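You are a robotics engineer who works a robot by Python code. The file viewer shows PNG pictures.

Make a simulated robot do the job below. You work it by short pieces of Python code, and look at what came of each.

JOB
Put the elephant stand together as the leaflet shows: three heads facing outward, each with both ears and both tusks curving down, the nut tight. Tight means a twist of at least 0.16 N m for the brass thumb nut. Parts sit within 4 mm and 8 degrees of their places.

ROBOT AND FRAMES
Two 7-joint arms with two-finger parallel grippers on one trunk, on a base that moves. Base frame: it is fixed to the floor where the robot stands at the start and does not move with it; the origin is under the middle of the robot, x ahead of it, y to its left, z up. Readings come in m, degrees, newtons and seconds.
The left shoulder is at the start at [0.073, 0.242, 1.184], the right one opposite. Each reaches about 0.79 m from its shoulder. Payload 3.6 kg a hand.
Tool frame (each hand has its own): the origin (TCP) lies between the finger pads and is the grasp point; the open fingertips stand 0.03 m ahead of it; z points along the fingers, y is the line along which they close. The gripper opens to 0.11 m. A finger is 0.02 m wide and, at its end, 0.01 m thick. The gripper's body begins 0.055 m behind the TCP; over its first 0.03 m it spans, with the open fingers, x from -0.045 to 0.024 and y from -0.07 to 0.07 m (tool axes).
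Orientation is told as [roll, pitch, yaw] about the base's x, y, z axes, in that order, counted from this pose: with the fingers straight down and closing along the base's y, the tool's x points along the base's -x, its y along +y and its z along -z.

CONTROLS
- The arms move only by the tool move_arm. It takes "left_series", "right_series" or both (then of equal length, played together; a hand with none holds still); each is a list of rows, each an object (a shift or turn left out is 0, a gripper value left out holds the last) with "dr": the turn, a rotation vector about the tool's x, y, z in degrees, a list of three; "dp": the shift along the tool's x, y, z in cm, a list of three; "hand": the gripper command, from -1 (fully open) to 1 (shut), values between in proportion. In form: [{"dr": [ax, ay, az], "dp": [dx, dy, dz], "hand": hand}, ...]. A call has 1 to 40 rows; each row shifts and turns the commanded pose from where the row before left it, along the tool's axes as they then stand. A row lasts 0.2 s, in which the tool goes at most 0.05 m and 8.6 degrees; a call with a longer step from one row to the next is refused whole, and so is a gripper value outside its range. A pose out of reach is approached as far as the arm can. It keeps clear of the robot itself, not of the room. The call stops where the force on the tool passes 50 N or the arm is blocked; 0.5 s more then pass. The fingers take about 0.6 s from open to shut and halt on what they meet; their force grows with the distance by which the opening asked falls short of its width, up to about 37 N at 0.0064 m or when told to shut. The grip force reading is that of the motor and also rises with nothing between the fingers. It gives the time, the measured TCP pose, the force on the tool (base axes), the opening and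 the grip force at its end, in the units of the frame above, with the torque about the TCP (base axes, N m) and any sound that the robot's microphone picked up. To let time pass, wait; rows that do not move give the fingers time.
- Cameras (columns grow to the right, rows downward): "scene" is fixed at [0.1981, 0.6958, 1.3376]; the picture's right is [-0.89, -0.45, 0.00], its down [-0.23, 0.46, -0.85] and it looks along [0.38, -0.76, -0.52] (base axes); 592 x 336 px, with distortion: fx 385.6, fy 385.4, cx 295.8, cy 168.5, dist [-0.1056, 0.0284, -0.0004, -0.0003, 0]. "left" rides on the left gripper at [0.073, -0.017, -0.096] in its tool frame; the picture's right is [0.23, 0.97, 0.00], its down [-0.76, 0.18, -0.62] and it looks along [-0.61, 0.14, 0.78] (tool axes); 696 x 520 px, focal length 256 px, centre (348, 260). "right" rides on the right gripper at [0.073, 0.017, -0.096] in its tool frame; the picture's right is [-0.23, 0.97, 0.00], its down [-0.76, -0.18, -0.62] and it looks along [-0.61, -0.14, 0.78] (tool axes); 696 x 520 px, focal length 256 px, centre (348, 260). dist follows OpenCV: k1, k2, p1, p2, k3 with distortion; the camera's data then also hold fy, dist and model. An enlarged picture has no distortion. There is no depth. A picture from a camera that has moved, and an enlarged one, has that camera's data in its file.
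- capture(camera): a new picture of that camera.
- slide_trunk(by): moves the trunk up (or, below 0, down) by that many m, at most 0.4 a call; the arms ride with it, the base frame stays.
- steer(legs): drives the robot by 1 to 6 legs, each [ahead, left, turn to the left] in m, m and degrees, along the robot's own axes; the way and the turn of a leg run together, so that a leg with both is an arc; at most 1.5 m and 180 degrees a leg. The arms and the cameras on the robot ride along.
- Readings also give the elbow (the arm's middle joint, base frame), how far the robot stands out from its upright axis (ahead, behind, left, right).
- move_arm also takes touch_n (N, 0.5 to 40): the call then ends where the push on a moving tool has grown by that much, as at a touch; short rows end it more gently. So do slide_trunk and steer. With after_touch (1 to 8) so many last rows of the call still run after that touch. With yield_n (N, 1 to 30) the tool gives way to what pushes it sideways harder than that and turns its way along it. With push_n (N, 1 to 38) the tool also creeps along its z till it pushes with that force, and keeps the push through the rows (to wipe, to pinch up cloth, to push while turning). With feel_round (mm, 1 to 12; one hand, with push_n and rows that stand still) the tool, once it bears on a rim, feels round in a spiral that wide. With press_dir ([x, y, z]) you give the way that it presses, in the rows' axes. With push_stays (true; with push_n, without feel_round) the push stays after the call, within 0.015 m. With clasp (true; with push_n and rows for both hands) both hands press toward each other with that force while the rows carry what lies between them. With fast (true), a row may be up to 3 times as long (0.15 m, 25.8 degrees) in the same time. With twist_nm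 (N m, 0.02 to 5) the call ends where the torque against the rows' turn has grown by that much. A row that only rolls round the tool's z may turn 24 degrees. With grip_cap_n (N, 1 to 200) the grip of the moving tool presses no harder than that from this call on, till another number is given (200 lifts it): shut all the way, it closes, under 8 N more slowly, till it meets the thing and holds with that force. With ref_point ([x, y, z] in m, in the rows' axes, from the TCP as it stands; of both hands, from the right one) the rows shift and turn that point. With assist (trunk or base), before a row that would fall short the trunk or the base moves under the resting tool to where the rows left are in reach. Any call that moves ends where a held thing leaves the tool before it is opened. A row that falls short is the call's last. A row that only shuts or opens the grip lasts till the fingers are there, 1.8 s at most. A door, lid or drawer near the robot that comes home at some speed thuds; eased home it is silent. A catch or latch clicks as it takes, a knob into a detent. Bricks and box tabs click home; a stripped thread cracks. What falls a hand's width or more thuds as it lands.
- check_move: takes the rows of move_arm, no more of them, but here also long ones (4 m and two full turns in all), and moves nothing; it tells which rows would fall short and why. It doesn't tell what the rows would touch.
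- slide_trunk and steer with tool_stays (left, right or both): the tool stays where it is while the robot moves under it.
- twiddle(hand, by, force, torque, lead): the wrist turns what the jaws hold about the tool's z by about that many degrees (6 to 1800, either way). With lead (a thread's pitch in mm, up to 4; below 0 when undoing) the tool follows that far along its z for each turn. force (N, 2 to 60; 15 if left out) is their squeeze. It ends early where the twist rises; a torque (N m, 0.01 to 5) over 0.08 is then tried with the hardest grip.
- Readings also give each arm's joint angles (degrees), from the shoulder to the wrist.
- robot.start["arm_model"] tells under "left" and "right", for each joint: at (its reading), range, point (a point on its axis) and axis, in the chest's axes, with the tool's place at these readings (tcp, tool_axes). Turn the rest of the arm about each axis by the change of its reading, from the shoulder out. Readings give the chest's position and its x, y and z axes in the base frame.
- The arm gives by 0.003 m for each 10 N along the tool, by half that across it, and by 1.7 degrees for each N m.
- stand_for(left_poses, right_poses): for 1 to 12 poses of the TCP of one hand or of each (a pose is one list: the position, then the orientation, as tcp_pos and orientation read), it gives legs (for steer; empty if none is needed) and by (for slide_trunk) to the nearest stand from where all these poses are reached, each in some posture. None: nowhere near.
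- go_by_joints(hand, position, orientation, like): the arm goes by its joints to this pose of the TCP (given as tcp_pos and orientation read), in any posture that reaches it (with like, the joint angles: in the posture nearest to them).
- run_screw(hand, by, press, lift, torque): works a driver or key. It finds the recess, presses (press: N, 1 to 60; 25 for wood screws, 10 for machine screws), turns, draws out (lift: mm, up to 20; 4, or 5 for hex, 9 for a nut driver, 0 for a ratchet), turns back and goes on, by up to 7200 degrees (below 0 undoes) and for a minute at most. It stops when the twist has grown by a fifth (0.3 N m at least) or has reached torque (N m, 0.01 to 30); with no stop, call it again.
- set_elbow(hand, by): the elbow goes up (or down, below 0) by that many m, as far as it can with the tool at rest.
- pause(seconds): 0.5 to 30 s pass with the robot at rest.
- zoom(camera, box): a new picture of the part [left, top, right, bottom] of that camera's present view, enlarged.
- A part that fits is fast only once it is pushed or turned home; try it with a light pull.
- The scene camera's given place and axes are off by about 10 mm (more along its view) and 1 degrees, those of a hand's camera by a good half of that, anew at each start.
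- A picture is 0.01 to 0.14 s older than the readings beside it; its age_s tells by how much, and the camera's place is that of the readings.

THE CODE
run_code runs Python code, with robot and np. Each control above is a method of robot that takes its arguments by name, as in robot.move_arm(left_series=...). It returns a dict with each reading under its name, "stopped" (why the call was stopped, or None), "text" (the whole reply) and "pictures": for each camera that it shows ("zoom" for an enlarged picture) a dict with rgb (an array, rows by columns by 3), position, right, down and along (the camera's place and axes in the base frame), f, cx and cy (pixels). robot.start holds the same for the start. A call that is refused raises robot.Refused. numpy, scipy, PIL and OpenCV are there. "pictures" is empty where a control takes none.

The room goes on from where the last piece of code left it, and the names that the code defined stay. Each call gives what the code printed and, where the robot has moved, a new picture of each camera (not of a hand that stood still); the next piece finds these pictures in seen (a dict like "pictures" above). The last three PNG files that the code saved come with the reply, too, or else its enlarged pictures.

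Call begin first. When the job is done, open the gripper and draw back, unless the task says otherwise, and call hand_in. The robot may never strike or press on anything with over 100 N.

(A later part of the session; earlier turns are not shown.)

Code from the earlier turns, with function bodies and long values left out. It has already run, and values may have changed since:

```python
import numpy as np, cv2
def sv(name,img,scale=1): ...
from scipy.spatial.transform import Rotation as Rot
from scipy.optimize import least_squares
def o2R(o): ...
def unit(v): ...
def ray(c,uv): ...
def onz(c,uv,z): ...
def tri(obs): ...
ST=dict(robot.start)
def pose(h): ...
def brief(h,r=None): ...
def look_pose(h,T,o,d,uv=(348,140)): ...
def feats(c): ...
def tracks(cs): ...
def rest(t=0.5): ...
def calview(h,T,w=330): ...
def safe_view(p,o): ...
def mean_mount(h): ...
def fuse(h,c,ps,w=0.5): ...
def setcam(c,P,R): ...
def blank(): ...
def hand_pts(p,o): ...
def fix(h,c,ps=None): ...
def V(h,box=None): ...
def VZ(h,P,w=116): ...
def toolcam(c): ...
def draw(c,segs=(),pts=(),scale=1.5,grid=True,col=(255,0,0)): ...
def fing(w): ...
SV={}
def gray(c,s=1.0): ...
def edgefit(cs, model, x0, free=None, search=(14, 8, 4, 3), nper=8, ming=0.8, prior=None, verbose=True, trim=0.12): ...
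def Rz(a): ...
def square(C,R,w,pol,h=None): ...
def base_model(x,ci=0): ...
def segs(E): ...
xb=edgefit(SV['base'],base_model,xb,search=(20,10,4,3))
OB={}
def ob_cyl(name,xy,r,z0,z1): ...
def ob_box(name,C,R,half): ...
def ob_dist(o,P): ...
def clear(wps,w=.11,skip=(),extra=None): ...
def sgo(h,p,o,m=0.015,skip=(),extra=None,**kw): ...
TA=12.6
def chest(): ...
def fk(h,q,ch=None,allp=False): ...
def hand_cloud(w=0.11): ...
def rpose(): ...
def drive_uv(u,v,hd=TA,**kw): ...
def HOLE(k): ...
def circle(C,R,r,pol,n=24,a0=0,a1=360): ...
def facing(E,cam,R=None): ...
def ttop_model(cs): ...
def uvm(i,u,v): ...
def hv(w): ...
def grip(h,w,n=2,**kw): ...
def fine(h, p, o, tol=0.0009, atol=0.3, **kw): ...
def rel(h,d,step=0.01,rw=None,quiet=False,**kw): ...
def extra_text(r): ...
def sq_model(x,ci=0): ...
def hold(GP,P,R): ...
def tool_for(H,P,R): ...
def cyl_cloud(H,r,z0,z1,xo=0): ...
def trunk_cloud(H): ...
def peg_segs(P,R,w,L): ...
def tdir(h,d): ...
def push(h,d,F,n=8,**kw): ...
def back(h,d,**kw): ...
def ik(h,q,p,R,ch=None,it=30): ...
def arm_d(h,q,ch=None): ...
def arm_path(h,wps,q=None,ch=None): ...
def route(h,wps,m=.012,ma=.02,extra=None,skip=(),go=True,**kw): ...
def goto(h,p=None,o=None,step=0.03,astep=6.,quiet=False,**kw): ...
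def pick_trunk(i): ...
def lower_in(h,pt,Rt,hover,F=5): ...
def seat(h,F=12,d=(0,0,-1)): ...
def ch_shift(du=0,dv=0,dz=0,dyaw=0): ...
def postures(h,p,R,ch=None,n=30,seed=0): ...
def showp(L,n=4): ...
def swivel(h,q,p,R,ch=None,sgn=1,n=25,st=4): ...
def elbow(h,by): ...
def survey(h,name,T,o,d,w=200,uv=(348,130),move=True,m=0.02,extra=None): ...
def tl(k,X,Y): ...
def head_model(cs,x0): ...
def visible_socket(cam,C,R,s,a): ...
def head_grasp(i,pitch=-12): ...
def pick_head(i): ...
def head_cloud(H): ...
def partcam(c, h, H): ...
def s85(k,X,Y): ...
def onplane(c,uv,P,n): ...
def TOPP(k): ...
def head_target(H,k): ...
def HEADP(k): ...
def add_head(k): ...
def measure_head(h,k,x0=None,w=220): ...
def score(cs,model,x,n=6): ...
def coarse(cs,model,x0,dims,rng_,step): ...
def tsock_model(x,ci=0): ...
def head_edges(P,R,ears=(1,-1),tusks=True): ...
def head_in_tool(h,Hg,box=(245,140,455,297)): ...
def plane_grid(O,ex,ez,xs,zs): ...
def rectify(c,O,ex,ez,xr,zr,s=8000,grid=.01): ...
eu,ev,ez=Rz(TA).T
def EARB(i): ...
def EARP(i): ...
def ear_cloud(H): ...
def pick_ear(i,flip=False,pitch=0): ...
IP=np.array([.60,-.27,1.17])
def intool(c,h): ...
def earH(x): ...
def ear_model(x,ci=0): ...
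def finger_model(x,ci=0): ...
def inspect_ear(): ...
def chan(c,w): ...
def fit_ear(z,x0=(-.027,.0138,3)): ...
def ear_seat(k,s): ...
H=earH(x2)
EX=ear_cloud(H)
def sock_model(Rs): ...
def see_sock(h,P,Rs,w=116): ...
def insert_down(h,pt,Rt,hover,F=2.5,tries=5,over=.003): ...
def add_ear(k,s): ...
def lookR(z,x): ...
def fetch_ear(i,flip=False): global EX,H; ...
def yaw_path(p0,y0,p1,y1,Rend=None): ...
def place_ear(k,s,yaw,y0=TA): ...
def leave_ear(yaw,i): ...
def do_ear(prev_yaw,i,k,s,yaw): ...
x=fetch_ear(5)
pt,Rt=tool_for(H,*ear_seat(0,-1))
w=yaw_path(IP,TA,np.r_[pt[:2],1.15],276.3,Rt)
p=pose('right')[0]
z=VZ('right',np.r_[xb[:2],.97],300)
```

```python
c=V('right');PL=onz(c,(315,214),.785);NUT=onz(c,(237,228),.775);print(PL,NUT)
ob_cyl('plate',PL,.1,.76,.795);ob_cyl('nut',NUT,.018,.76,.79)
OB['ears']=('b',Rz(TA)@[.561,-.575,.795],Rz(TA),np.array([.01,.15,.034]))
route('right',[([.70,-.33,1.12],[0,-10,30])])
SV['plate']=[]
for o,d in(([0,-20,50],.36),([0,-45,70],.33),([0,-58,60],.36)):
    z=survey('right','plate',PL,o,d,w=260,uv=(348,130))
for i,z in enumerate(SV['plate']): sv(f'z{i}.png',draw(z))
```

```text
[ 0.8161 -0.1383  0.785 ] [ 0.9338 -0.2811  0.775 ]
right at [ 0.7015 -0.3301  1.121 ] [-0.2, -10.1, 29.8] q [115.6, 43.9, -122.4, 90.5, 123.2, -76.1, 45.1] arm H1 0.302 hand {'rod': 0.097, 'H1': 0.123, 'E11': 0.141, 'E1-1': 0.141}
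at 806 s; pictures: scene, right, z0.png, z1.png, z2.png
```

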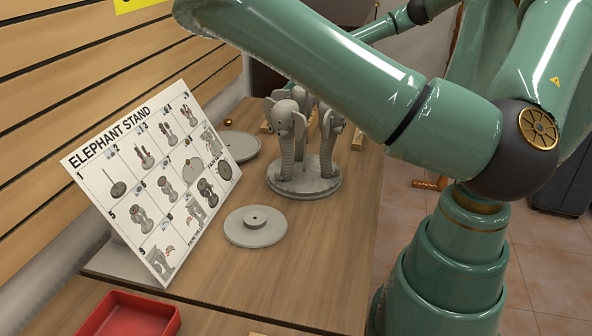

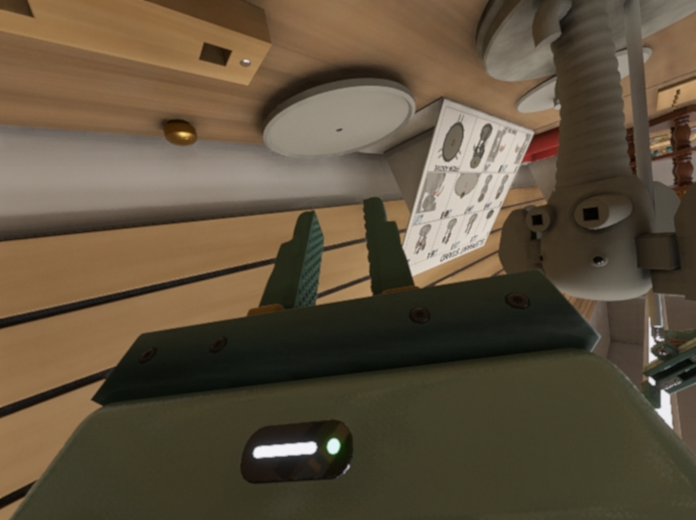

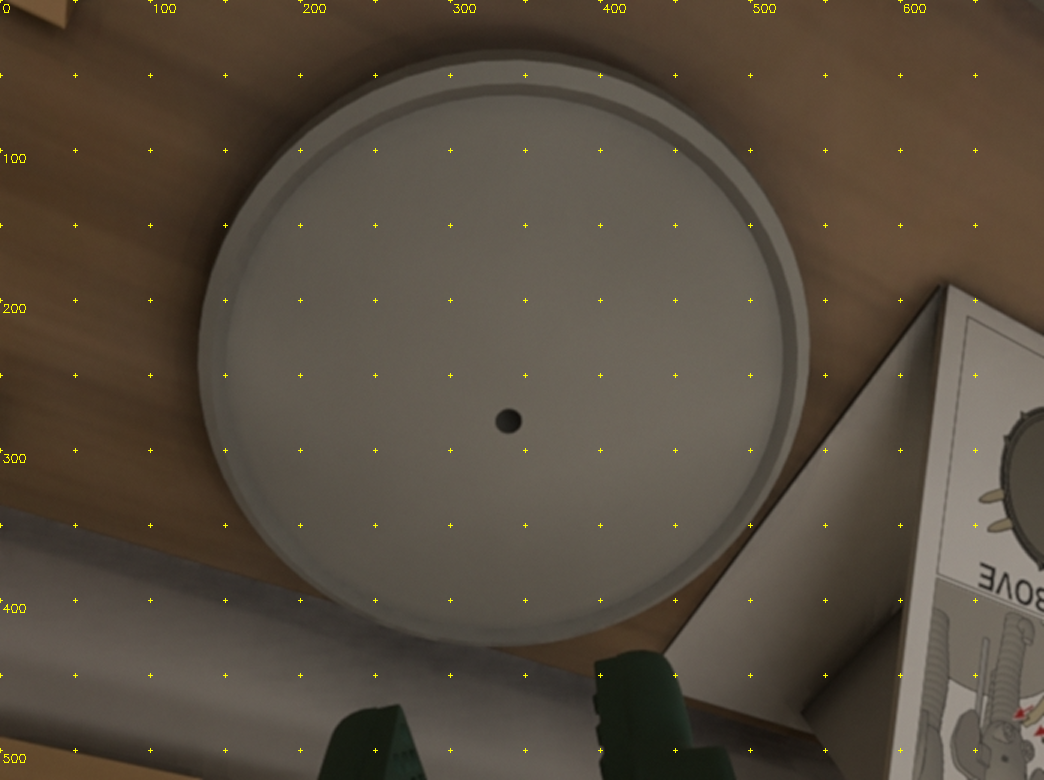

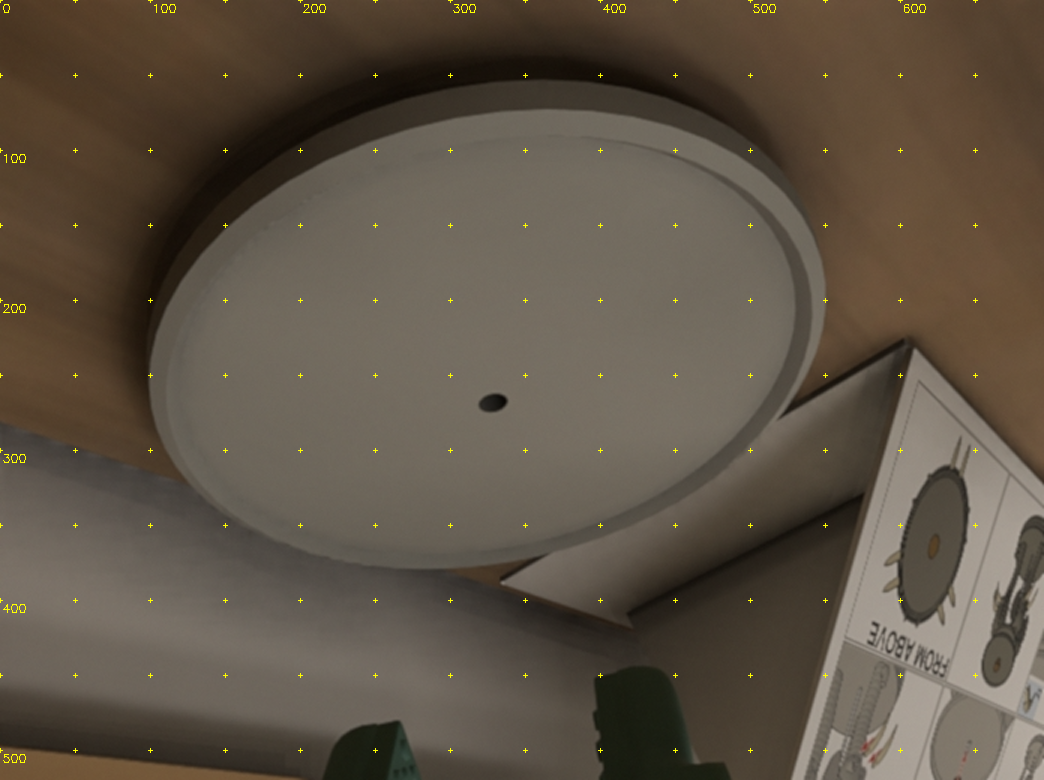

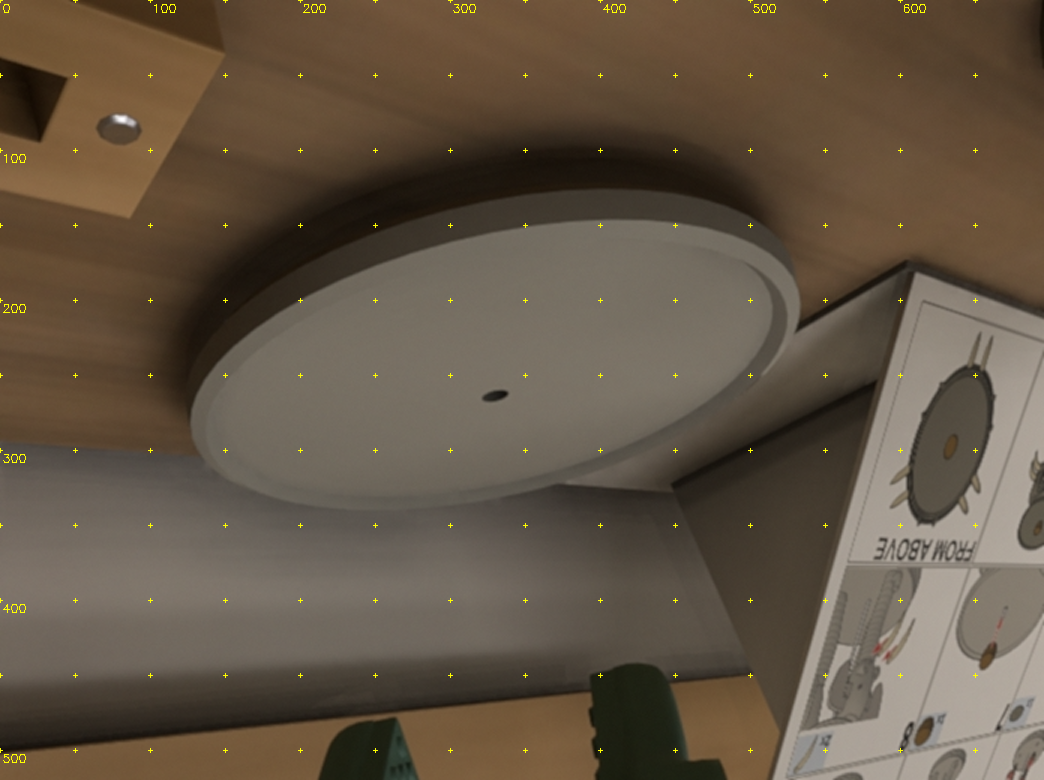

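```python
L=SV['plate']
Ph,r=tri([(L[0],np.array((509,421))/1.5),(L[1],np.array((493,403))/1.5),(L[2],np.array((495,396))/1.5)]);print('hole',Ph,r)
def circfit(obs,x0):
    def res(x): return [np.linalg.norm(onz(c,np.array(uv)/1.5,x[2])[:2]-x[:2])-x[3] for c,uv in obs]
    s=least_squares(res,x0);return s.x,np.abs(s.fun).max()
rim=[(L[0],uv) for uv in[(510,59),(198,350),(810,340),(500,646),(300,131),(700,115)]]+[(L[1],uv) for uv in[(560,109),(149,385),(826,295),(420,569)]]+[(L[2],uv) for uv in[(620,219),(191,425),(800,305),(390,510)]]
xp,e=circfit(rim,[*Ph,.095]);print('rim',xp,e)
def plate_model(x,ci=0): return circle(x[:3],np.eye(3),x[3]/np.cos(np.pi/60)**.5,-1,60)
xp=edgefit(L,plate_model,xp,nper=1,trim=.5,search=(5,3));print(xp)
def zon(c,uv,r,C):
    o_,d=ray(c,np.array(uv)/1.5);a=d[:2]@d[:2];b=2*(o_[:2]-C[:2])@d[:2];cc=(o_[:2]-C[:2])@(o_[:2]-C[:2])-r*r;s=(-b-np.sqrt(b*b-4*a*cc))/(2*a);return (o_+s*d)[2]
print('outer bottom z',zon(L[1],(545,80),xp[3],xp),zon(L[2],(590,189),xp[3],xp))
print('rim inner r',np.linalg.norm(onz(L[0],np.array((510,84))/1.5,xp[2])[:2]-xp[:2]),'floor r',np.linalg.norm(onz(L[0],np.array((510,96))/1.5,Ph[2])[:2]-xp[:2]))
print('hole r',np.linalg.norm(onz(L[0],np.array((496,421))/1.5,Ph[2])-onz(L[0],np.array((522,421))/1.5,Ph[2]))/2)
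print('leaflet corner',tri([(L[0],np.array((945,283))/1.5),(L[1],np.array((908,340))/1.5),(L[2],np.array((908,262))/1.5)]),'foot back',tri([(L[1],np.array((502,582))/1.5),(L[0],np.array((655,667))/1.5)]))
print('table back edge',[Rz(-TA)@onz(L[0],np.array(uv)/1.5,.7615) for uv in[(0,507),(300,592),(560,665)]])
T=np.r_[xp[:2],.775]
for o,d in(([0,-72,75],.33),([0,-75,80],.40),([60,-20,20],.35)):
    pr=look_pose('right',T,o,d,(348,130));print(pr);route('right',[(pr,o)],go=False)
```

```text
hole [ 0.8292 -0.133   0.7806] [0.0003 0.0003 0.0005]
rim [ 0.8283 -0.134   0.7836  0.0978] 0.0010017285987741764
edgefit n 162 med 0.3 p90 1.03
[ 0.829  -0.1332  0.7826  0.0979]
outer bottom z 0.7758455500159483 0.7757773683194236
rim inner r 0.09265315036819755 floor r 0.08941573920174302
hole r 0.004307482901473624
leaflet corner (array([ 0.7193, -0.0383,  0.7618]), array([0.0006, 0.0005, 0.001 ])) foot back (array([0.8994, 0.0003, 0.7633]), array([0.0039, 0.0039]))
table back edge [array([ 0.8924, -0.4622,  0.7615]), array([ 0.8912, -0.3525,  0.7615]), array([ 0.8894, -0.2352,  0.7615])]
[ 0.7756 -0.3401  0.8524]
{'ears': -0.009, 'trunks': 0.013, 'table': 0.024, 'tusks': 0.076} ({'ears': 0.094, 'tusks': 0.124, 'table': 0.163}, array([  60.,   14.,  -40.,    5.,  164.,  -89., -106.]), np.float64(0.0775)) right hand would fall short: row 2 (row 2: the arm is stretched; short by 0.037 m and 8.0 degrees; the last pose is in reach with the trunk moved by -0.15 m; with assist the robot looks for a place from which the rows are in reach)
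[ 0.7779 -0.4158  0.8456]
{'ears': -0.01, 'table': 0.012, 'trunks': 0.014, 'cab': 0.03} ({'ears': 0.099, 'tusks': 0.124, 'cab': 0.141}, array([  62.,   18.,  -29.,    2.,  164., -104., -105.]), np.float64(0.0882)) right hand would fall short: row 2 (row 2: the arm is stretched; short by 0.07 m and 14.0 degrees; the last pose is in reach with the trunk moved by -0.2 m; with assist the robot looks for a place from which the rows are in reach)
[ 0.8662 -0.3476  0.8913]
{'ears': 0.052, 'trunks': 0.078, 'tusks': 0.078, 'cab': 0.079} ({'ears': 0.149, 'cab': 0.165, 'tusks': 0.168}, array([ 62.,  18., -53.,   2., 155., -93., -55.]), np.float64(0.2364)) right hand would fall short: row 2, 3 (row 2: the arm is stretched; short by 0.044 m and 15.0 degrees; the last pose is in reach with the trunk moved by -0.4 m; with assist the robot looks for a place from which the rows are in reach)
at 806 s; pictures: scene
```

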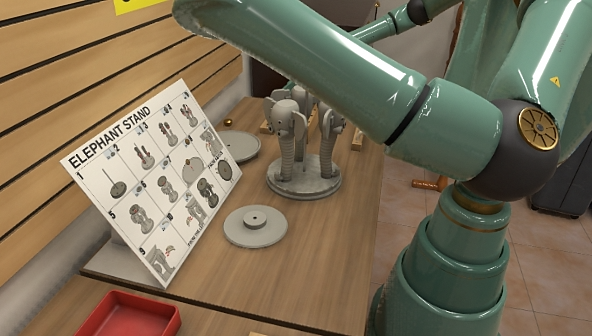

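```python
PLC=np.array([.829,-.1332,.7832]);ob_cyl('plate',PLC,.098,.76,.784)
route('right',[([.66,-.42,1.12],[0,-10,20])])
route('left',[([.50,.2,1.15],[0,-15,50])])
print(ST['left_joint angles'],ST['left_elbow'])
elbow('left',.15)
DC=np.array([.572,.134,.792]);SV['disc']=[]
for o,d in(([0,-5,30],.28),([0,-35,20],.28),([0,-30,-15],.28),([-15,-20,60],.3)):
    z=survey('left','disc',DC,o,d,w=240,uv=(348,130))
L=SV['disc']
sv('z0.png',np.vstack([np.hstack([draw(z,scale=1) for z in (L+L)[j:j+2]]) for j in(0,2)]))
```

```text
right at [ 0.6588 -0.4198  1.1215] [-0.1, -10.1, 19.9] q [117.5, 62.2, -121.0, 103.8, 116.7, -82.5, 55.2] arm cab 0.308 hand {'ears': 0.056, 'tusks': 0.078, 'H1': 0.119, 'trunks': 0.119}
left at [0.4972 0.1979 1.1511] [0.1, -15.2, 49.8] q [81.6, 55.5, -71.0, 115.8, -153.6, 128.7, -132.9] arm shelf 0.267 hand {'H2': 0.199, 'E21': 0.208, 'S2': 0.225, 'E0-1': 0.234}
[81.6, 55.5, -71.0, 115.8, -153.6, 128.7, -132.9] [0.2492, 0.3456, 1.2776]
elbow [0.2455, 0.3233, 1.4263] [131.6, 49.0, -132.6, 115.9, -112.8, 84.1, -106.8] E21 0.339 None
skip view [0, -35, 20] route refused {'E21': 0.043, 'E0-1': 0.058, 'H2': 0.06, 'S2': 0.069} ({'E0-1': 0.129, 'E21': 0.135, 'H2': 0.153}, array([ 105.,   25., -147.,  120., -164.,   68.,  -67.]), np.float64(0.0169)) left hand would fall short: row 2 (row 2: joint 3, 5 at its end (1 is at the shoulder); short by 0.013 m and 4.0 degrees; another posture of the arm rea
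at 820 s; pictures: scene, right, left, z0.png
```

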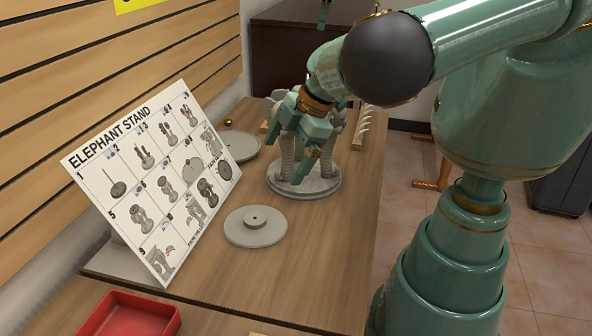

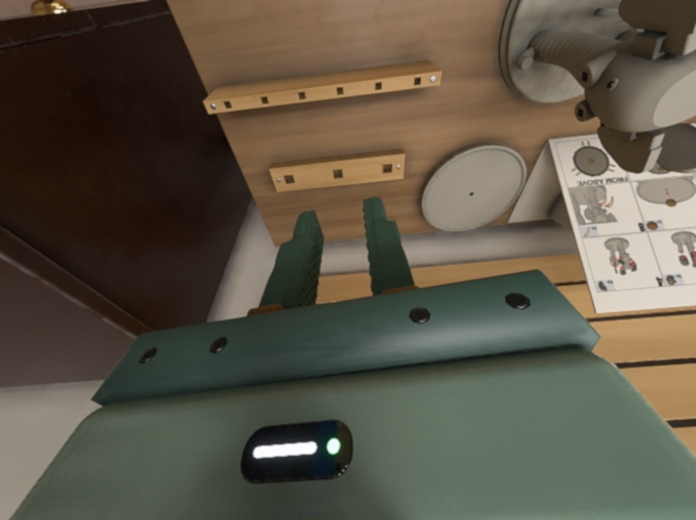

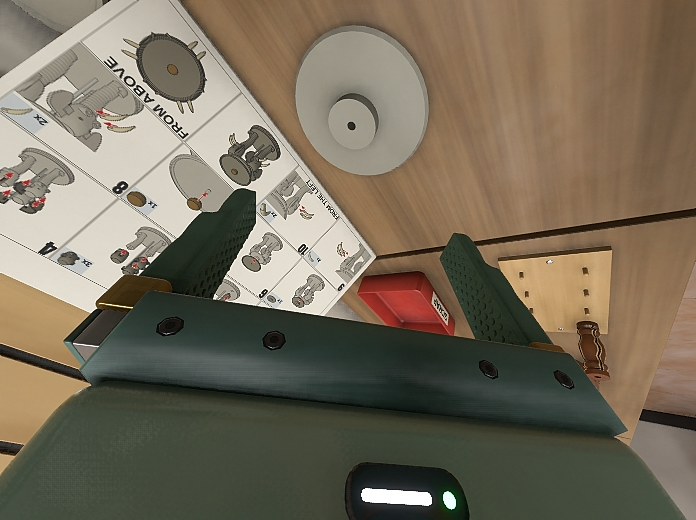

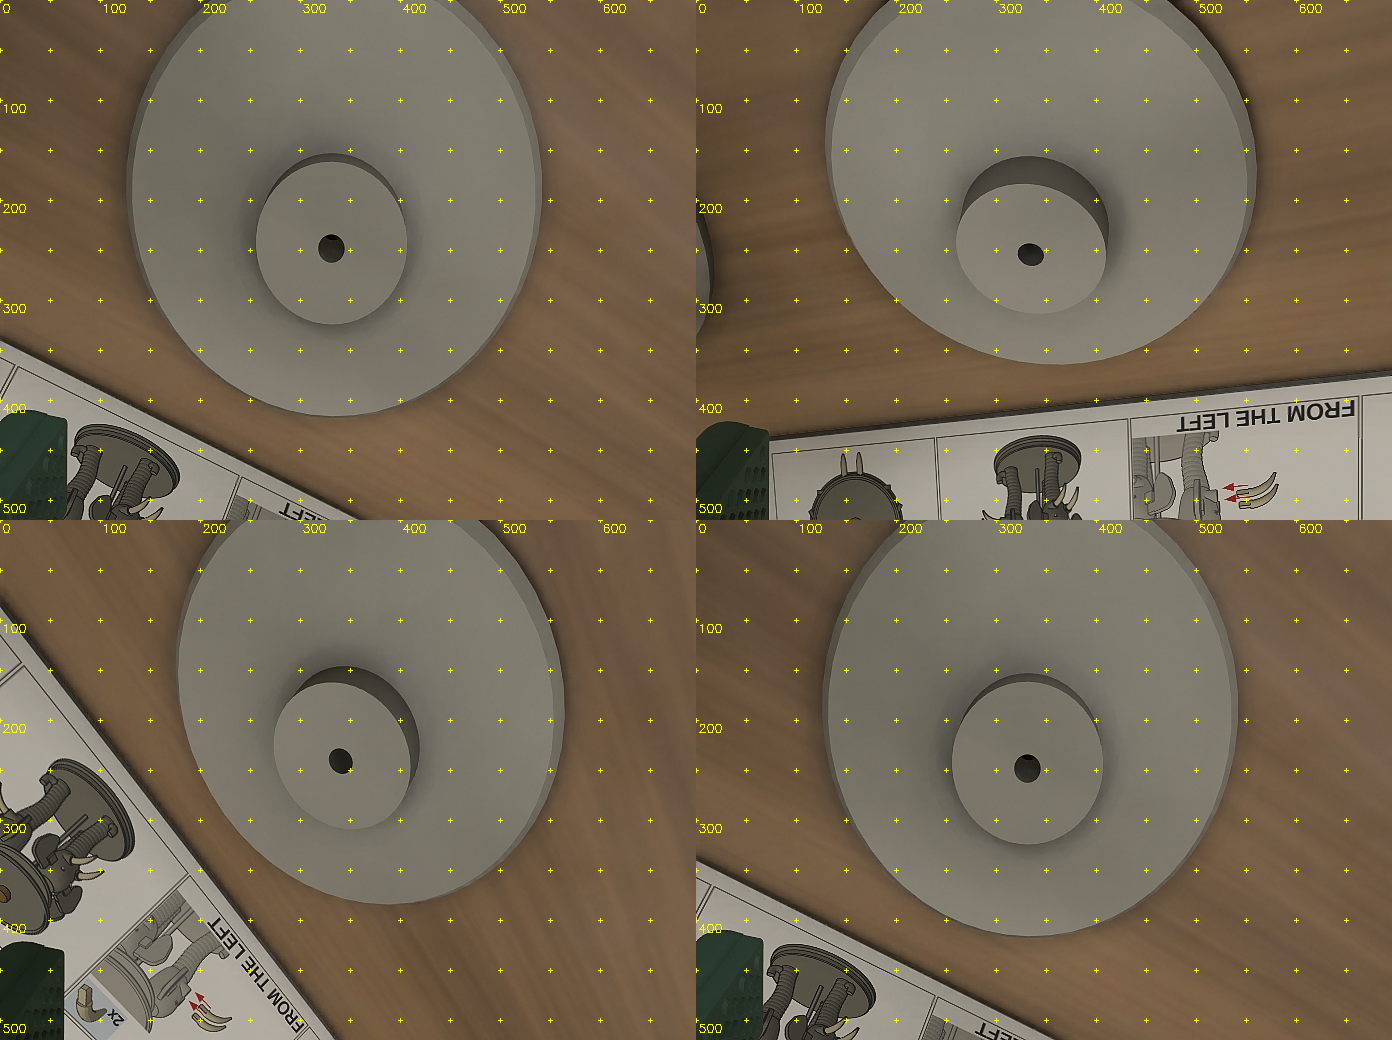

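```python
Pd,r=tri([(L[0],(331,248.5)),(L[1],(334.5,254.5)),(L[2],(340.5,241))]);print(Pd,r)
def hole_model(x,ci=0): return circle(x[:3],np.eye(3),x[3],1,16)
xd=edgefit(L,hole_model,[*Pd,.0043],nper=1,trim=.5,search=(4,3));print(xd)
rb=np.linalg.norm(onz(L[0],(256,243),xd[2])-onz(L[0],(407,243),xd[2]))/2;print('boss r',rb)
print('boss bottom z',zon(L[1],np.array((333,156))*1.5,rb,xd),zon(L[2],np.array((352,146))*1.5,rb,xd))
print('disc r',np.linalg.norm(onz(L[0],(127,190),.766)-onz(L[0],(543,190),.766))/2)
DISC=xd[:3].copy()
SV['rod']=[]
RT=np.r_[xb[:2],1.057]
route('left',[([.52,.1,1.15],[0,-15,30])])
for o,d in(([0,-15,20],.24),([-30,-10,10],.24),([-35,-10,60],.26)):
    z=survey('left','rod',RT,o,d,w=116,uv=(348,140),m=.03)
sv('z0.png',np.hstack([draw(z,segs(circle(RT,np.eye(3),.003,0)),scale=1)[160:360,248:448] for z in SV['rod']]),2)
```

```text
[0.5741 0.1283 0.7873] [0.0002 0.0003 0.0003]
edgefit n 48 med 0.51 p90 0.96
[0.5741 0.1282 0.7872 0.0046]
boss r 0.025863729036873957
boss bottom z 0.7739563596253431 0.7751280213717665
disc r 0.07346312052651867
left at [0.5205 0.0988 1.1479] [0.2, -15.0, 30.1] q [107.0, 42.5, -101.0, 115.5, -128.5, 101.7, -120.7] arm rod 0.29 hand {'E0-1': 0.055, 'H2': 0.067, 'E21': 0.069, 'S2': 0.085}
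at 828 s; pictures: scene, left, z0.png
```

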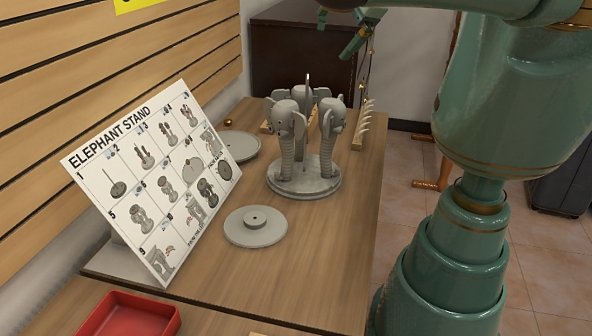

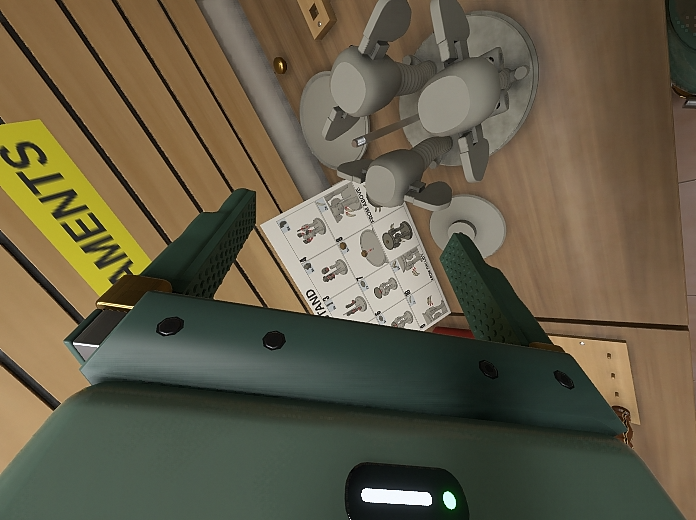

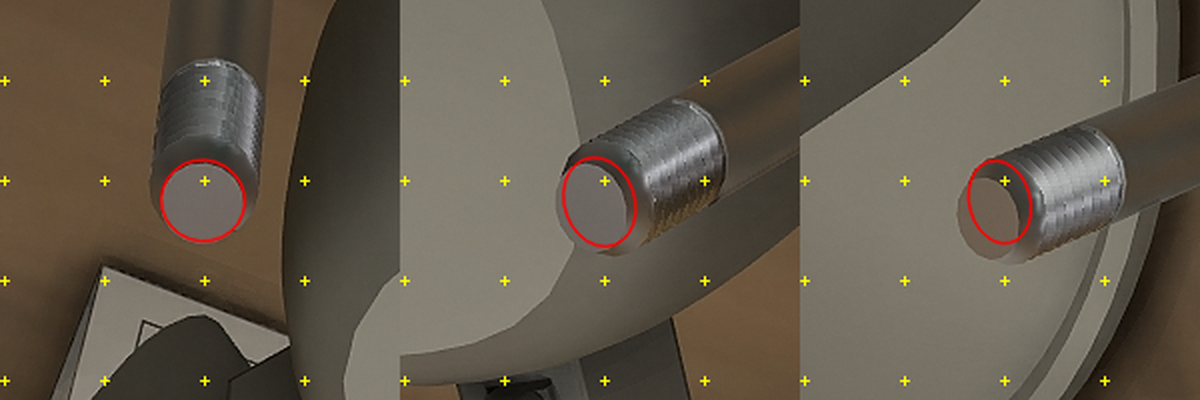

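```python
L=SV['rod'];RT,r=tri([(L[0],(248+203/2,160+204/2)),(L[1],(248+192/2,160+205/2)),(L[2],(248+188/2,160+218/2))]);print(RT,r)
OD=[0,0,35];G=DISC+[0,0,.0192]
route('left',[([.52,.06,1.16],[0,-5,35]),([.56,.14,1.0],OD)])
grip('left',.075)
route('left',[(G+[0,0,.05],OD)])
fine('left',G+[0,0,.02],OD,tol=.001)
r=rel('left',[0,0,-.02],step=.005,touch_n=4)
rest();print(V('left')['tcp'][0]-G)
grip('left',0,grip_cap_n=200)
r=rel('left',[0,0,.02],step=.005);r=rel('left',[0,0,.06],step=.02,quiet=True);rest(1);brief('left')
z=toolcam(V('left',[270,170,430,290]))
def hole_tool(x,ci=0): return circle(x[:3],np.eye(3),.0046,1,16)
def boss_tool(x,ci=0): return circle(x[:3],np.eye(3),.0046,1,16)+circle(x[:3],np.eye(3),.0259,0,8,-50,50)
x,s=coarse([z],hole_tool,[0,0,.0192],(0,1),(.003,.003),(.0005,.0005));x=edgefit([z],hole_tool,x,free=[0,1],nper=1,trim=.5,search=(5,3));print(x,s)
sv('z0.png',draw(z,segs(circle(x,np.eye(3),.0046,1))+segs(circle(x,np.eye(3),.0259,1,48)),scale=1.3,grid=False))
```

```text
[ 0.5613 -0.1056  1.0587] [0.0005 0.0001 0.0006]
left at [0.5601 0.139  1.0006] [0.0, -0.1, 34.9] q [85.5, 38.9, -99.1, 89.0, -123.1, 90.3, -132.6] arm H2 0.193 hand {'H2': 0.059, 'E21': 0.084, 'S2': 0.089, 'T2': 0.111}
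left p [0.5599 0.1386 1.0011] o [0.0, -0.1, 34.9] F [-0.1, 0.4, 0.0] T [0.02, 0.01, 0.0] w 0.0748 g 0.0 stop: None
left at [0.574  0.1286 0.8551] [0.2, -0.2, 34.9] q [69.6, 27.1, -99.8, 66.3, -123.7, 74.3, -133.9] arm H2 0.092 hand {'boss': 0.034, 'E21': 0.038, 'disc': 0.051, 'H2': 0.059}
fine err mm [-0.387  -0.1161 -0.2061] deg [-0.21 -0.43 -0.01]
left p [0.575  0.1292 0.8055] o [0.2, -0.1, 35.0] F [-0.3, 0.3, 0.3] T [-0.01, 0.01, 0.01] w 0.0748 g 0.0 stop: None
[0.0001 0.0004 0.0002]
left p [0.574  0.1302 0.8075] o [0.3, -0.2, 34.9] F [-0.7, -1.2, 4.3] T [0.33, 0.26, 0.0] w 0.0477 g 37.3 stop: None
left p [0.5745 0.1291 0.8274] o [0.3, -0.1, 35.1] F [1.0, 0.2, -2.8] T [0.02, 0.02, 0.04] w 0.0477 g 37.1 stop: None
left p [0.5734 0.129  0.8885] o [0.2, -0.1, 35.1] F [0.3, 0.0, -2.1] T [-0.02, 0.01, -0.02] w 0.0477 g 36.7 stop: None
edgefit n 16 med 0.25 p90 0.26
[ 0.0023 -0.      0.0192] 0.9973283345199757
at 843 s; pictures: scene, left, z0.png
```

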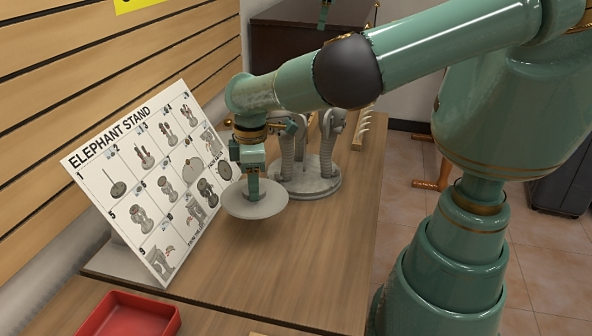

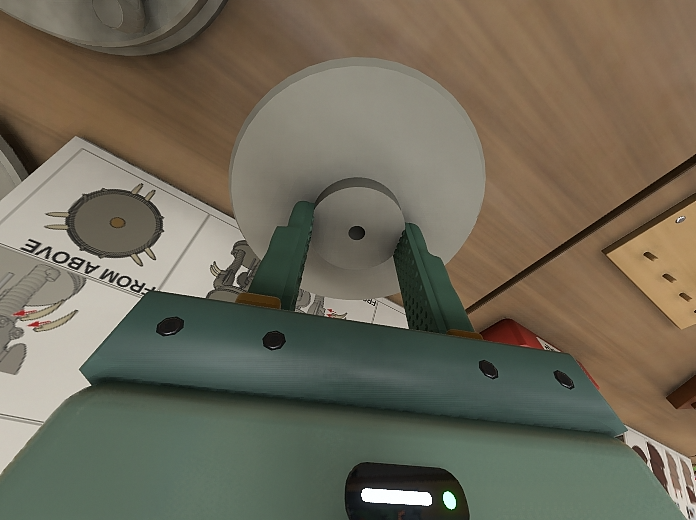

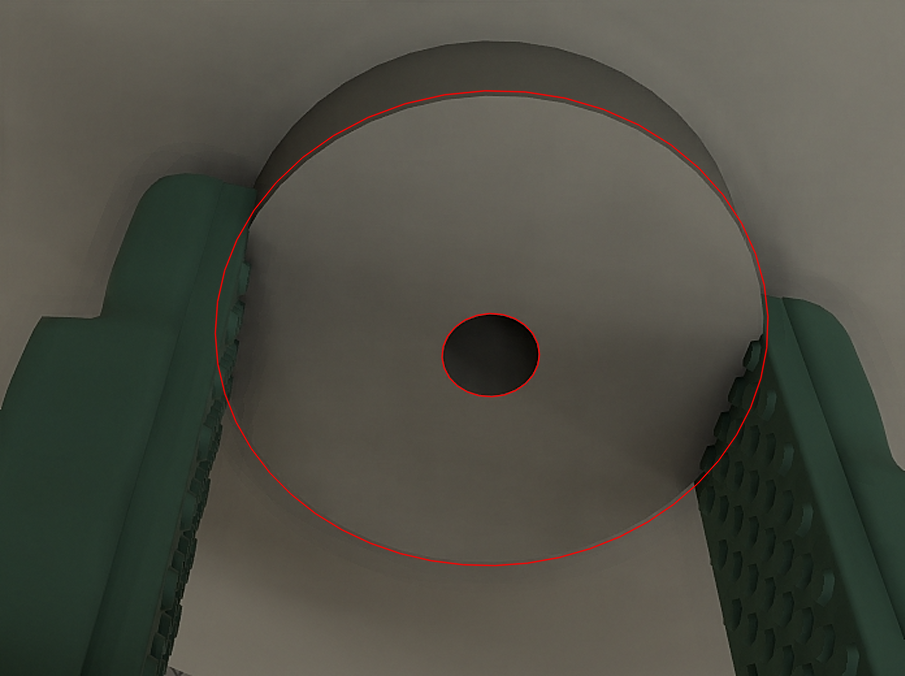

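```python
L=SV['disc']
def dm(x,ci=0): return circle(np.r_[DISC[:2],x[0]],np.eye(3),x[1],-1,72)
xo=edgefit(L,dm,[.7685,.0715],nper=1,trim=.5,search=(5,3),ming=.4);print('top edge of disc',xo)
xbo=edgefit(L,lambda x,ci:circle(DISC,np.eye(3),x[0],-1,48),[.0259],nper=1,trim=.5,search=(3,),ming=.5);print(xbo)
sv('z1.png',np.hstack([draw(c,segs(dm(xo)),scale=1,grid=False)[:,100:600] for c in L]))
z=toolcam(V('left',[170,45,540,321]))
def disc_tool(x,ci=0):
    R=Rot.from_rotvec(np.radians([x[3],x[4],0])).as_matrix();P=x[:3]
    return circle(P,R,.0046,1,16)+circle(P,R,xbo[0],-1,16,-55,55)+circle(P+R@[0,0,DISC[2]-xo[0]],R,xo[1],-1,52,-130,130)
xt=edgefit([z],disc_tool,[.0012,0,.021,0,0],nper=1,trim=.5,search=(8,5,3),ming=.3);print(xt)
sv('z0.png',draw(z,segs(disc_tool(xt)),scale=1.3,grid=False))
```

```text
edgefit n 183 med 0.54 p90 0.97
top edge of disc [0.7693 0.0718]
edgefit n 144 med 0.54 p90 0.93
[0.026]
edgefit n 81 med 0.21 p90 0.6
[0.0011 0.0002 0.0212 0.1409 0.0928]
at 843 s; pictures: z1.png, z0.png
```

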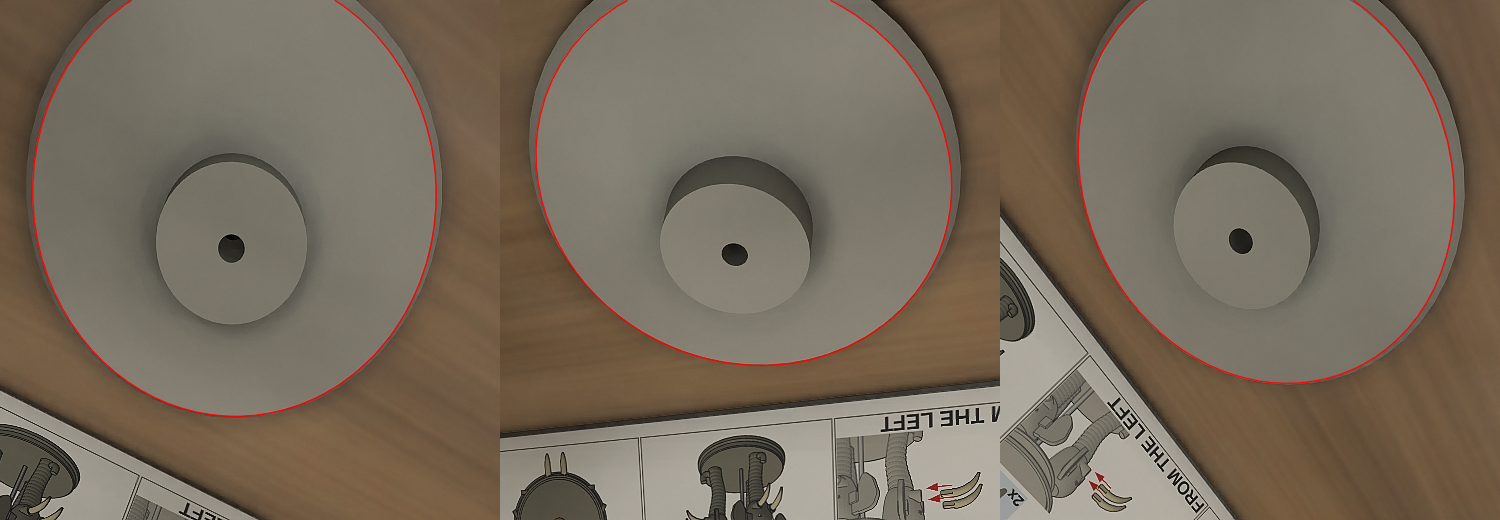

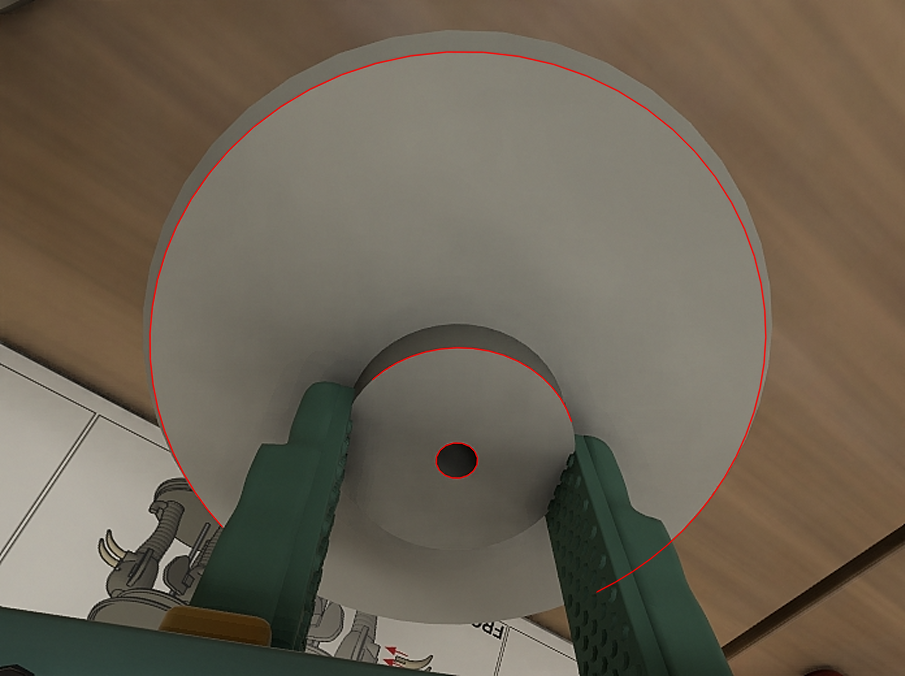

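```python
del OB['disc'],OB['boss']
RT=np.array([.5615,-.1058,1.0585])
H=(xt[:3]+[0,0,.0256],np.diag([1.,-1,-1]));EX=cyl_cloud(H,.075,0,.01)
Rt=o2R([0,0,35]);pt=np.r_[RT[:2],.9973]-Rt@H[0];print(pt)
p=pose('left')[0]
route('left',[([p[0],p[1],1.14],Rt),(pt+[0,0,.095],Rt)],extra=EX)
ok=insert_down('left',pt,Rt,.066,F=4);print(ok)
z=V('left',[170,45,540,321]);sv('z0.png',z['rgb'])
```

```text
[ 0.5626 -0.1053  1.0441]
left at [ 0.5607 -0.1046  1.1406] [-0.1, -0.1, 35.0] q [98.3, 7.1, -92.7, 84.4, -119.2, 107.1, -114.1] arm rod 0.226 hand {'rod': 0.033, 'E21': 0.039, 'H2': 0.057, 'leaflet': 0.06}
fine err mm [-0.0471 -0.6312  0.3241] deg [-0.09  0.09 -0.01]
try 0 stopped offset mm [-0.1  0.6 47.9] F [-0.1, -1.6, -1.4] T [-0.09, 0.0, 0.0]
False
at 853 s; pictures: scene, left, z0.png
```

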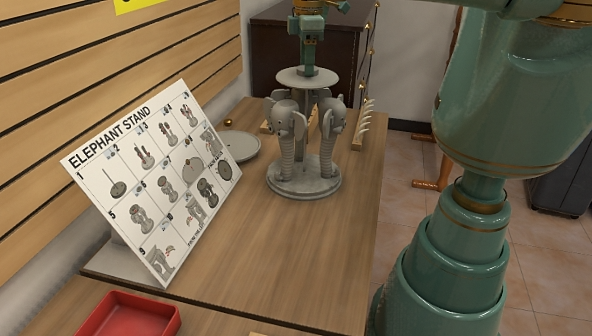

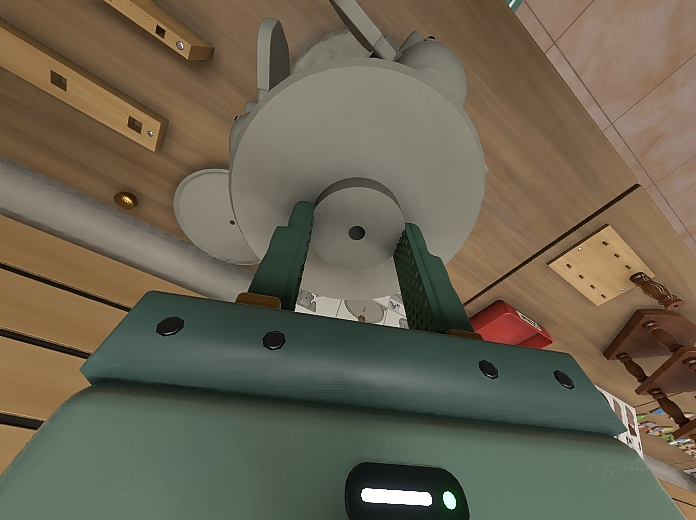

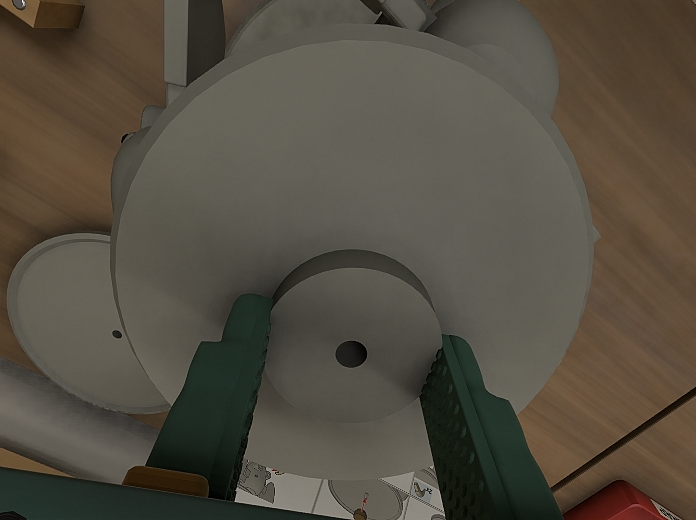

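```python
rel('left',[0,-.0007,.001],quiet=True);rest(1);brief('left')
for t in range(4):
    zc=pose('left')[0][2]-pt[2]
    r=rel('left',[0,0,-zc-.003],step=.003,touch_n=5,quiet=True);rest(1);brief('left');e=V('left')['tcp'][0]-pt;print(e*1000)
    if e[2]<.003: break
    F=np.array(ST['left_wrist_force']);rel('left',[F[0]*.0003,F[1]*.0003,.001],quiet=True)
z=V('left',[170,45,540,321]);sv('z0.png',z['rgb'])
```

```text
left p [ 0.5637 -0.1037  1.0924] o [0.4, 0.1, 35.0] F [-0.4, -1.4, -1.6] T [-0.04, -0.01, -0.01] w 0.0477 g 36.6 stop: None
left p [ 0.5624 -0.1056  1.0912] o [0.4, 0.0, 35.0] F [-0.1, 0.1, -1.1] T [0.03, 0.02, -0.02] w 0.0477 g 36.7 stop: None
[ 0.3752 -0.4626 47.5892]
left p [ 0.5629 -0.1053  1.0494] o [0.3, 0.1, 35.0] F [0.3, -2.9, -2.8] T [-0.06, -0.02, 0.0] w 0.0477 g 37.1 stop: None
[ 0.089  -0.0043  5.5888]
left p [ 0.5626 -0.1048  1.0467] o [0.4, 0.0, 35.0] F [-0.8, -0.6, -1.3] T [-0.03, 0.0, 0.0] w 0.0477 g 36.9 stop: None
[0.0458 0.1973 2.3264]
at 865 s; pictures: scene, left, z0.png
```

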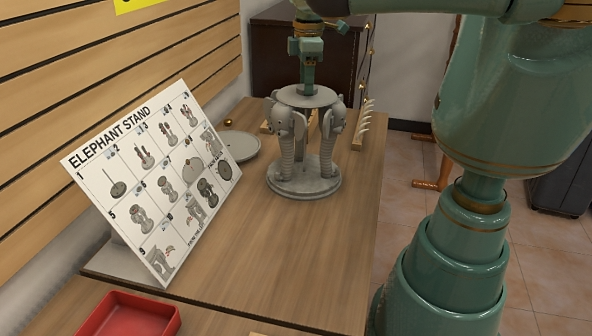

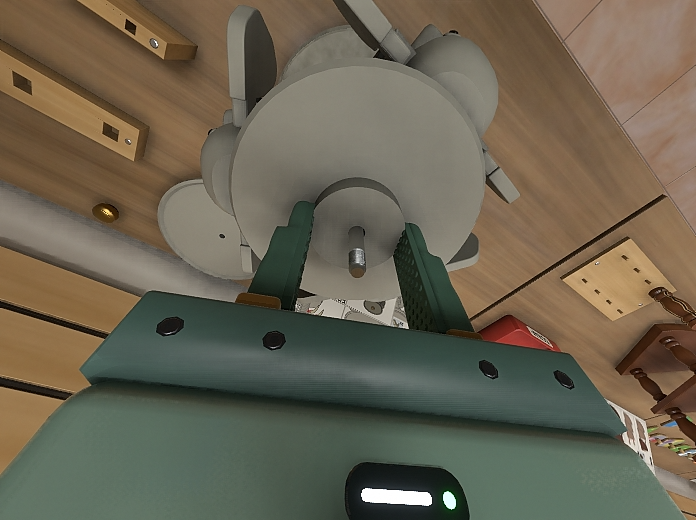

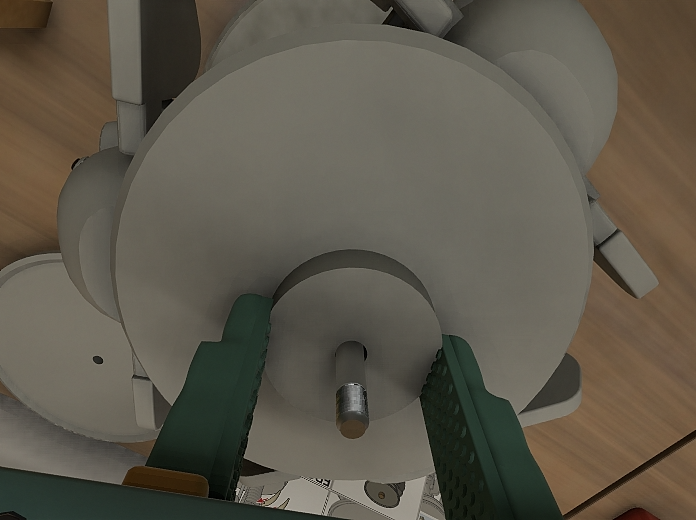

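```python
seat('left',8);print((V('left')['tcp'][0]-pt)*1000)
grip('left',.075);rel('left',[0,0,.07],quiet=True)
ob_cyl('disc',RT,.075,.997,1.011);ob_cyl('boss',RT,.026,.997,1.025)
route('left',[([.53,.08,1.13],[-20,0,30])])
T=np.r_[RT[:2],1.0]
for xh in([-1,0,.5],[0,0,1],[-1,0,0]):
    R=lookR([.25,-1,-.1],xh);pl=look_pose('left',T,R,.36,(348,130));print(xh,pl);route('left',[(pl,R)],go=False)
```

```text
push moved [ 0.1 -0.3 -0.1] []
left p [ 0.5627 -0.1051  1.0466] o [0.3, 0.0, 35.0] F [0.8, 0.0, 8.7] T [0.07, 0.1, -0.01] w 0.0477 g 36.8 stop: None
left p [ 0.5627 -0.1047  1.0466] o [0.3, -0.1, 35.0] F [0.5, -1.6, 1.4] T [0.13, -0.08, 0.04] w 0.0477 g 36.7 stop: None
[0.1976 0.2725 2.2641]
left p [ 0.5627 -0.1031  1.0451] o [0.3, -0.1, 35.0] F [-0.1, -0.6, -0.3] T [0.02, 0.01, 0.01] w 0.0749 g 0.1 stop: None
left at [0.5311 0.0795 1.1308] [-20.2, 0.0, 29.9] q [90.1, 49.6, -86.1, 109.3, -111.9, 86.0, -128.4] arm shelf 0.291 hand {'rod': 0.03, 'boss': 0.06, 'disc': 0.073, 'H1': 0.085}
[-1, 0, 0.5] [0.501  0.142  1.0234]
{'E21': 0.114, 'H2': 0.116, 'disc': 0.121, 'E0-1': 0.136} ({'spindle': 0.236, 'shelf': 0.24, 'leaflet': 0.257}, array([  25.,   43.,  -21.,   81.,  -93.,   91., -172.]), np.float64(0.1235)) left hand would fall short: row 4 (row 4: joint 7 at its end (1 is at the shoulder); short by 0.028 m and 15.0 degrees; another posture of the arm reaches the last pose; with assist the robot looks for a place from which the rows are in reach)
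[0, 0, 1] [0.499  0.1415 1.0229]
{'H2': 0.107, 'E21': 0.117, 'disc': 0.12, 'E0-1': 0.134} ({'spindle': 0.226, 'shelf': 0.235, 'table': 0.236}, array([  44.,   56.,  -67.,   77.,  -41.,   80., -136.]), np.float64(0.0)) every row is in reach
[-1, 0, 0] [0.5015 0.142  1.0242]
{'E21': 0.115, 'H2': 0.118, 'disc': 0.121, 'S2': 0.139} ({'E21': 0.173, 'H2': 0.183, 'E0-1': 0.191}, array([  37.,   42.,  -48.,   90.,  -94.,   80., -172.]), np.float64(0.1237)) left hand would fall short: row 3, 4 (row 3: joint 7 at its end (1 is at the shoulder); short by 0.021 m and 10.0 degrees; another posture of the arm reaches the last pose; with assist the robot looks for a place from which the rows are in reach)
at 872 s; pictures: scene, left
```

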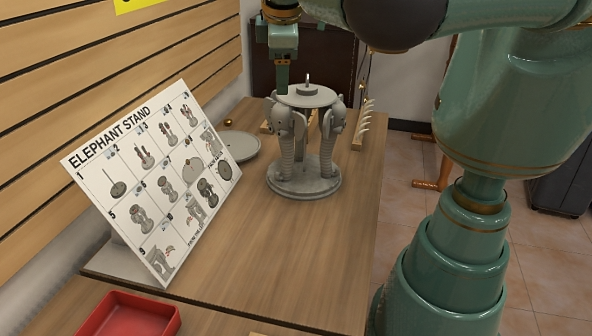

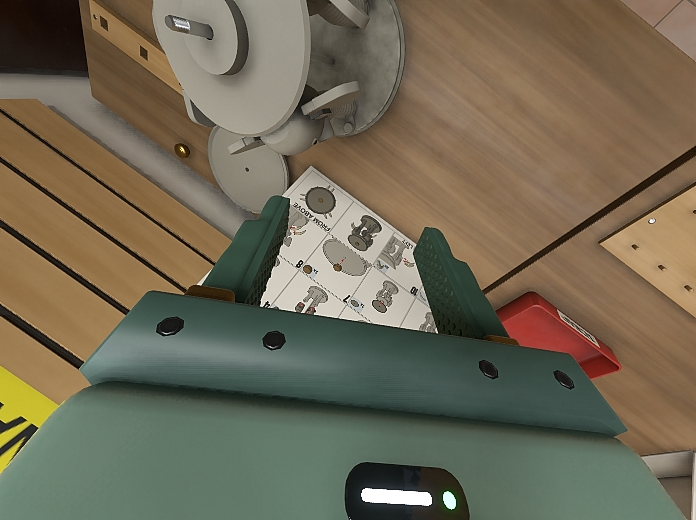

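```python
R=lookR([.25,-1,0.0],[0,0,1]);
route('left',[([.50,.14,1.03],R),([.50,.14,.935],R)])
rest();z=VZ('left',np.r_[RT[:2],.99],230)
d=unit(np.r_[(RT-z['position'])[:2],0]);ex=np.cross(d,[0,0,1])
sv('z0.png',rectify(z,np.r_[RT[:2],1.0],ex,ez,(-.12,.12),(-.1,.07),s=5000))
```

```text
left at [0.5008 0.1421 0.9349] [140.2, 89.9, -116.0] q [40.5, 40.0, -67.4, 48.5, -46.8, 99.6, -156.8] arm table 0.13 hand {'H2': 0.11, 'E21': 0.115, 'disc': 0.122, 'table': 0.125}
at 877 s; pictures: scene, left, z0.png
```

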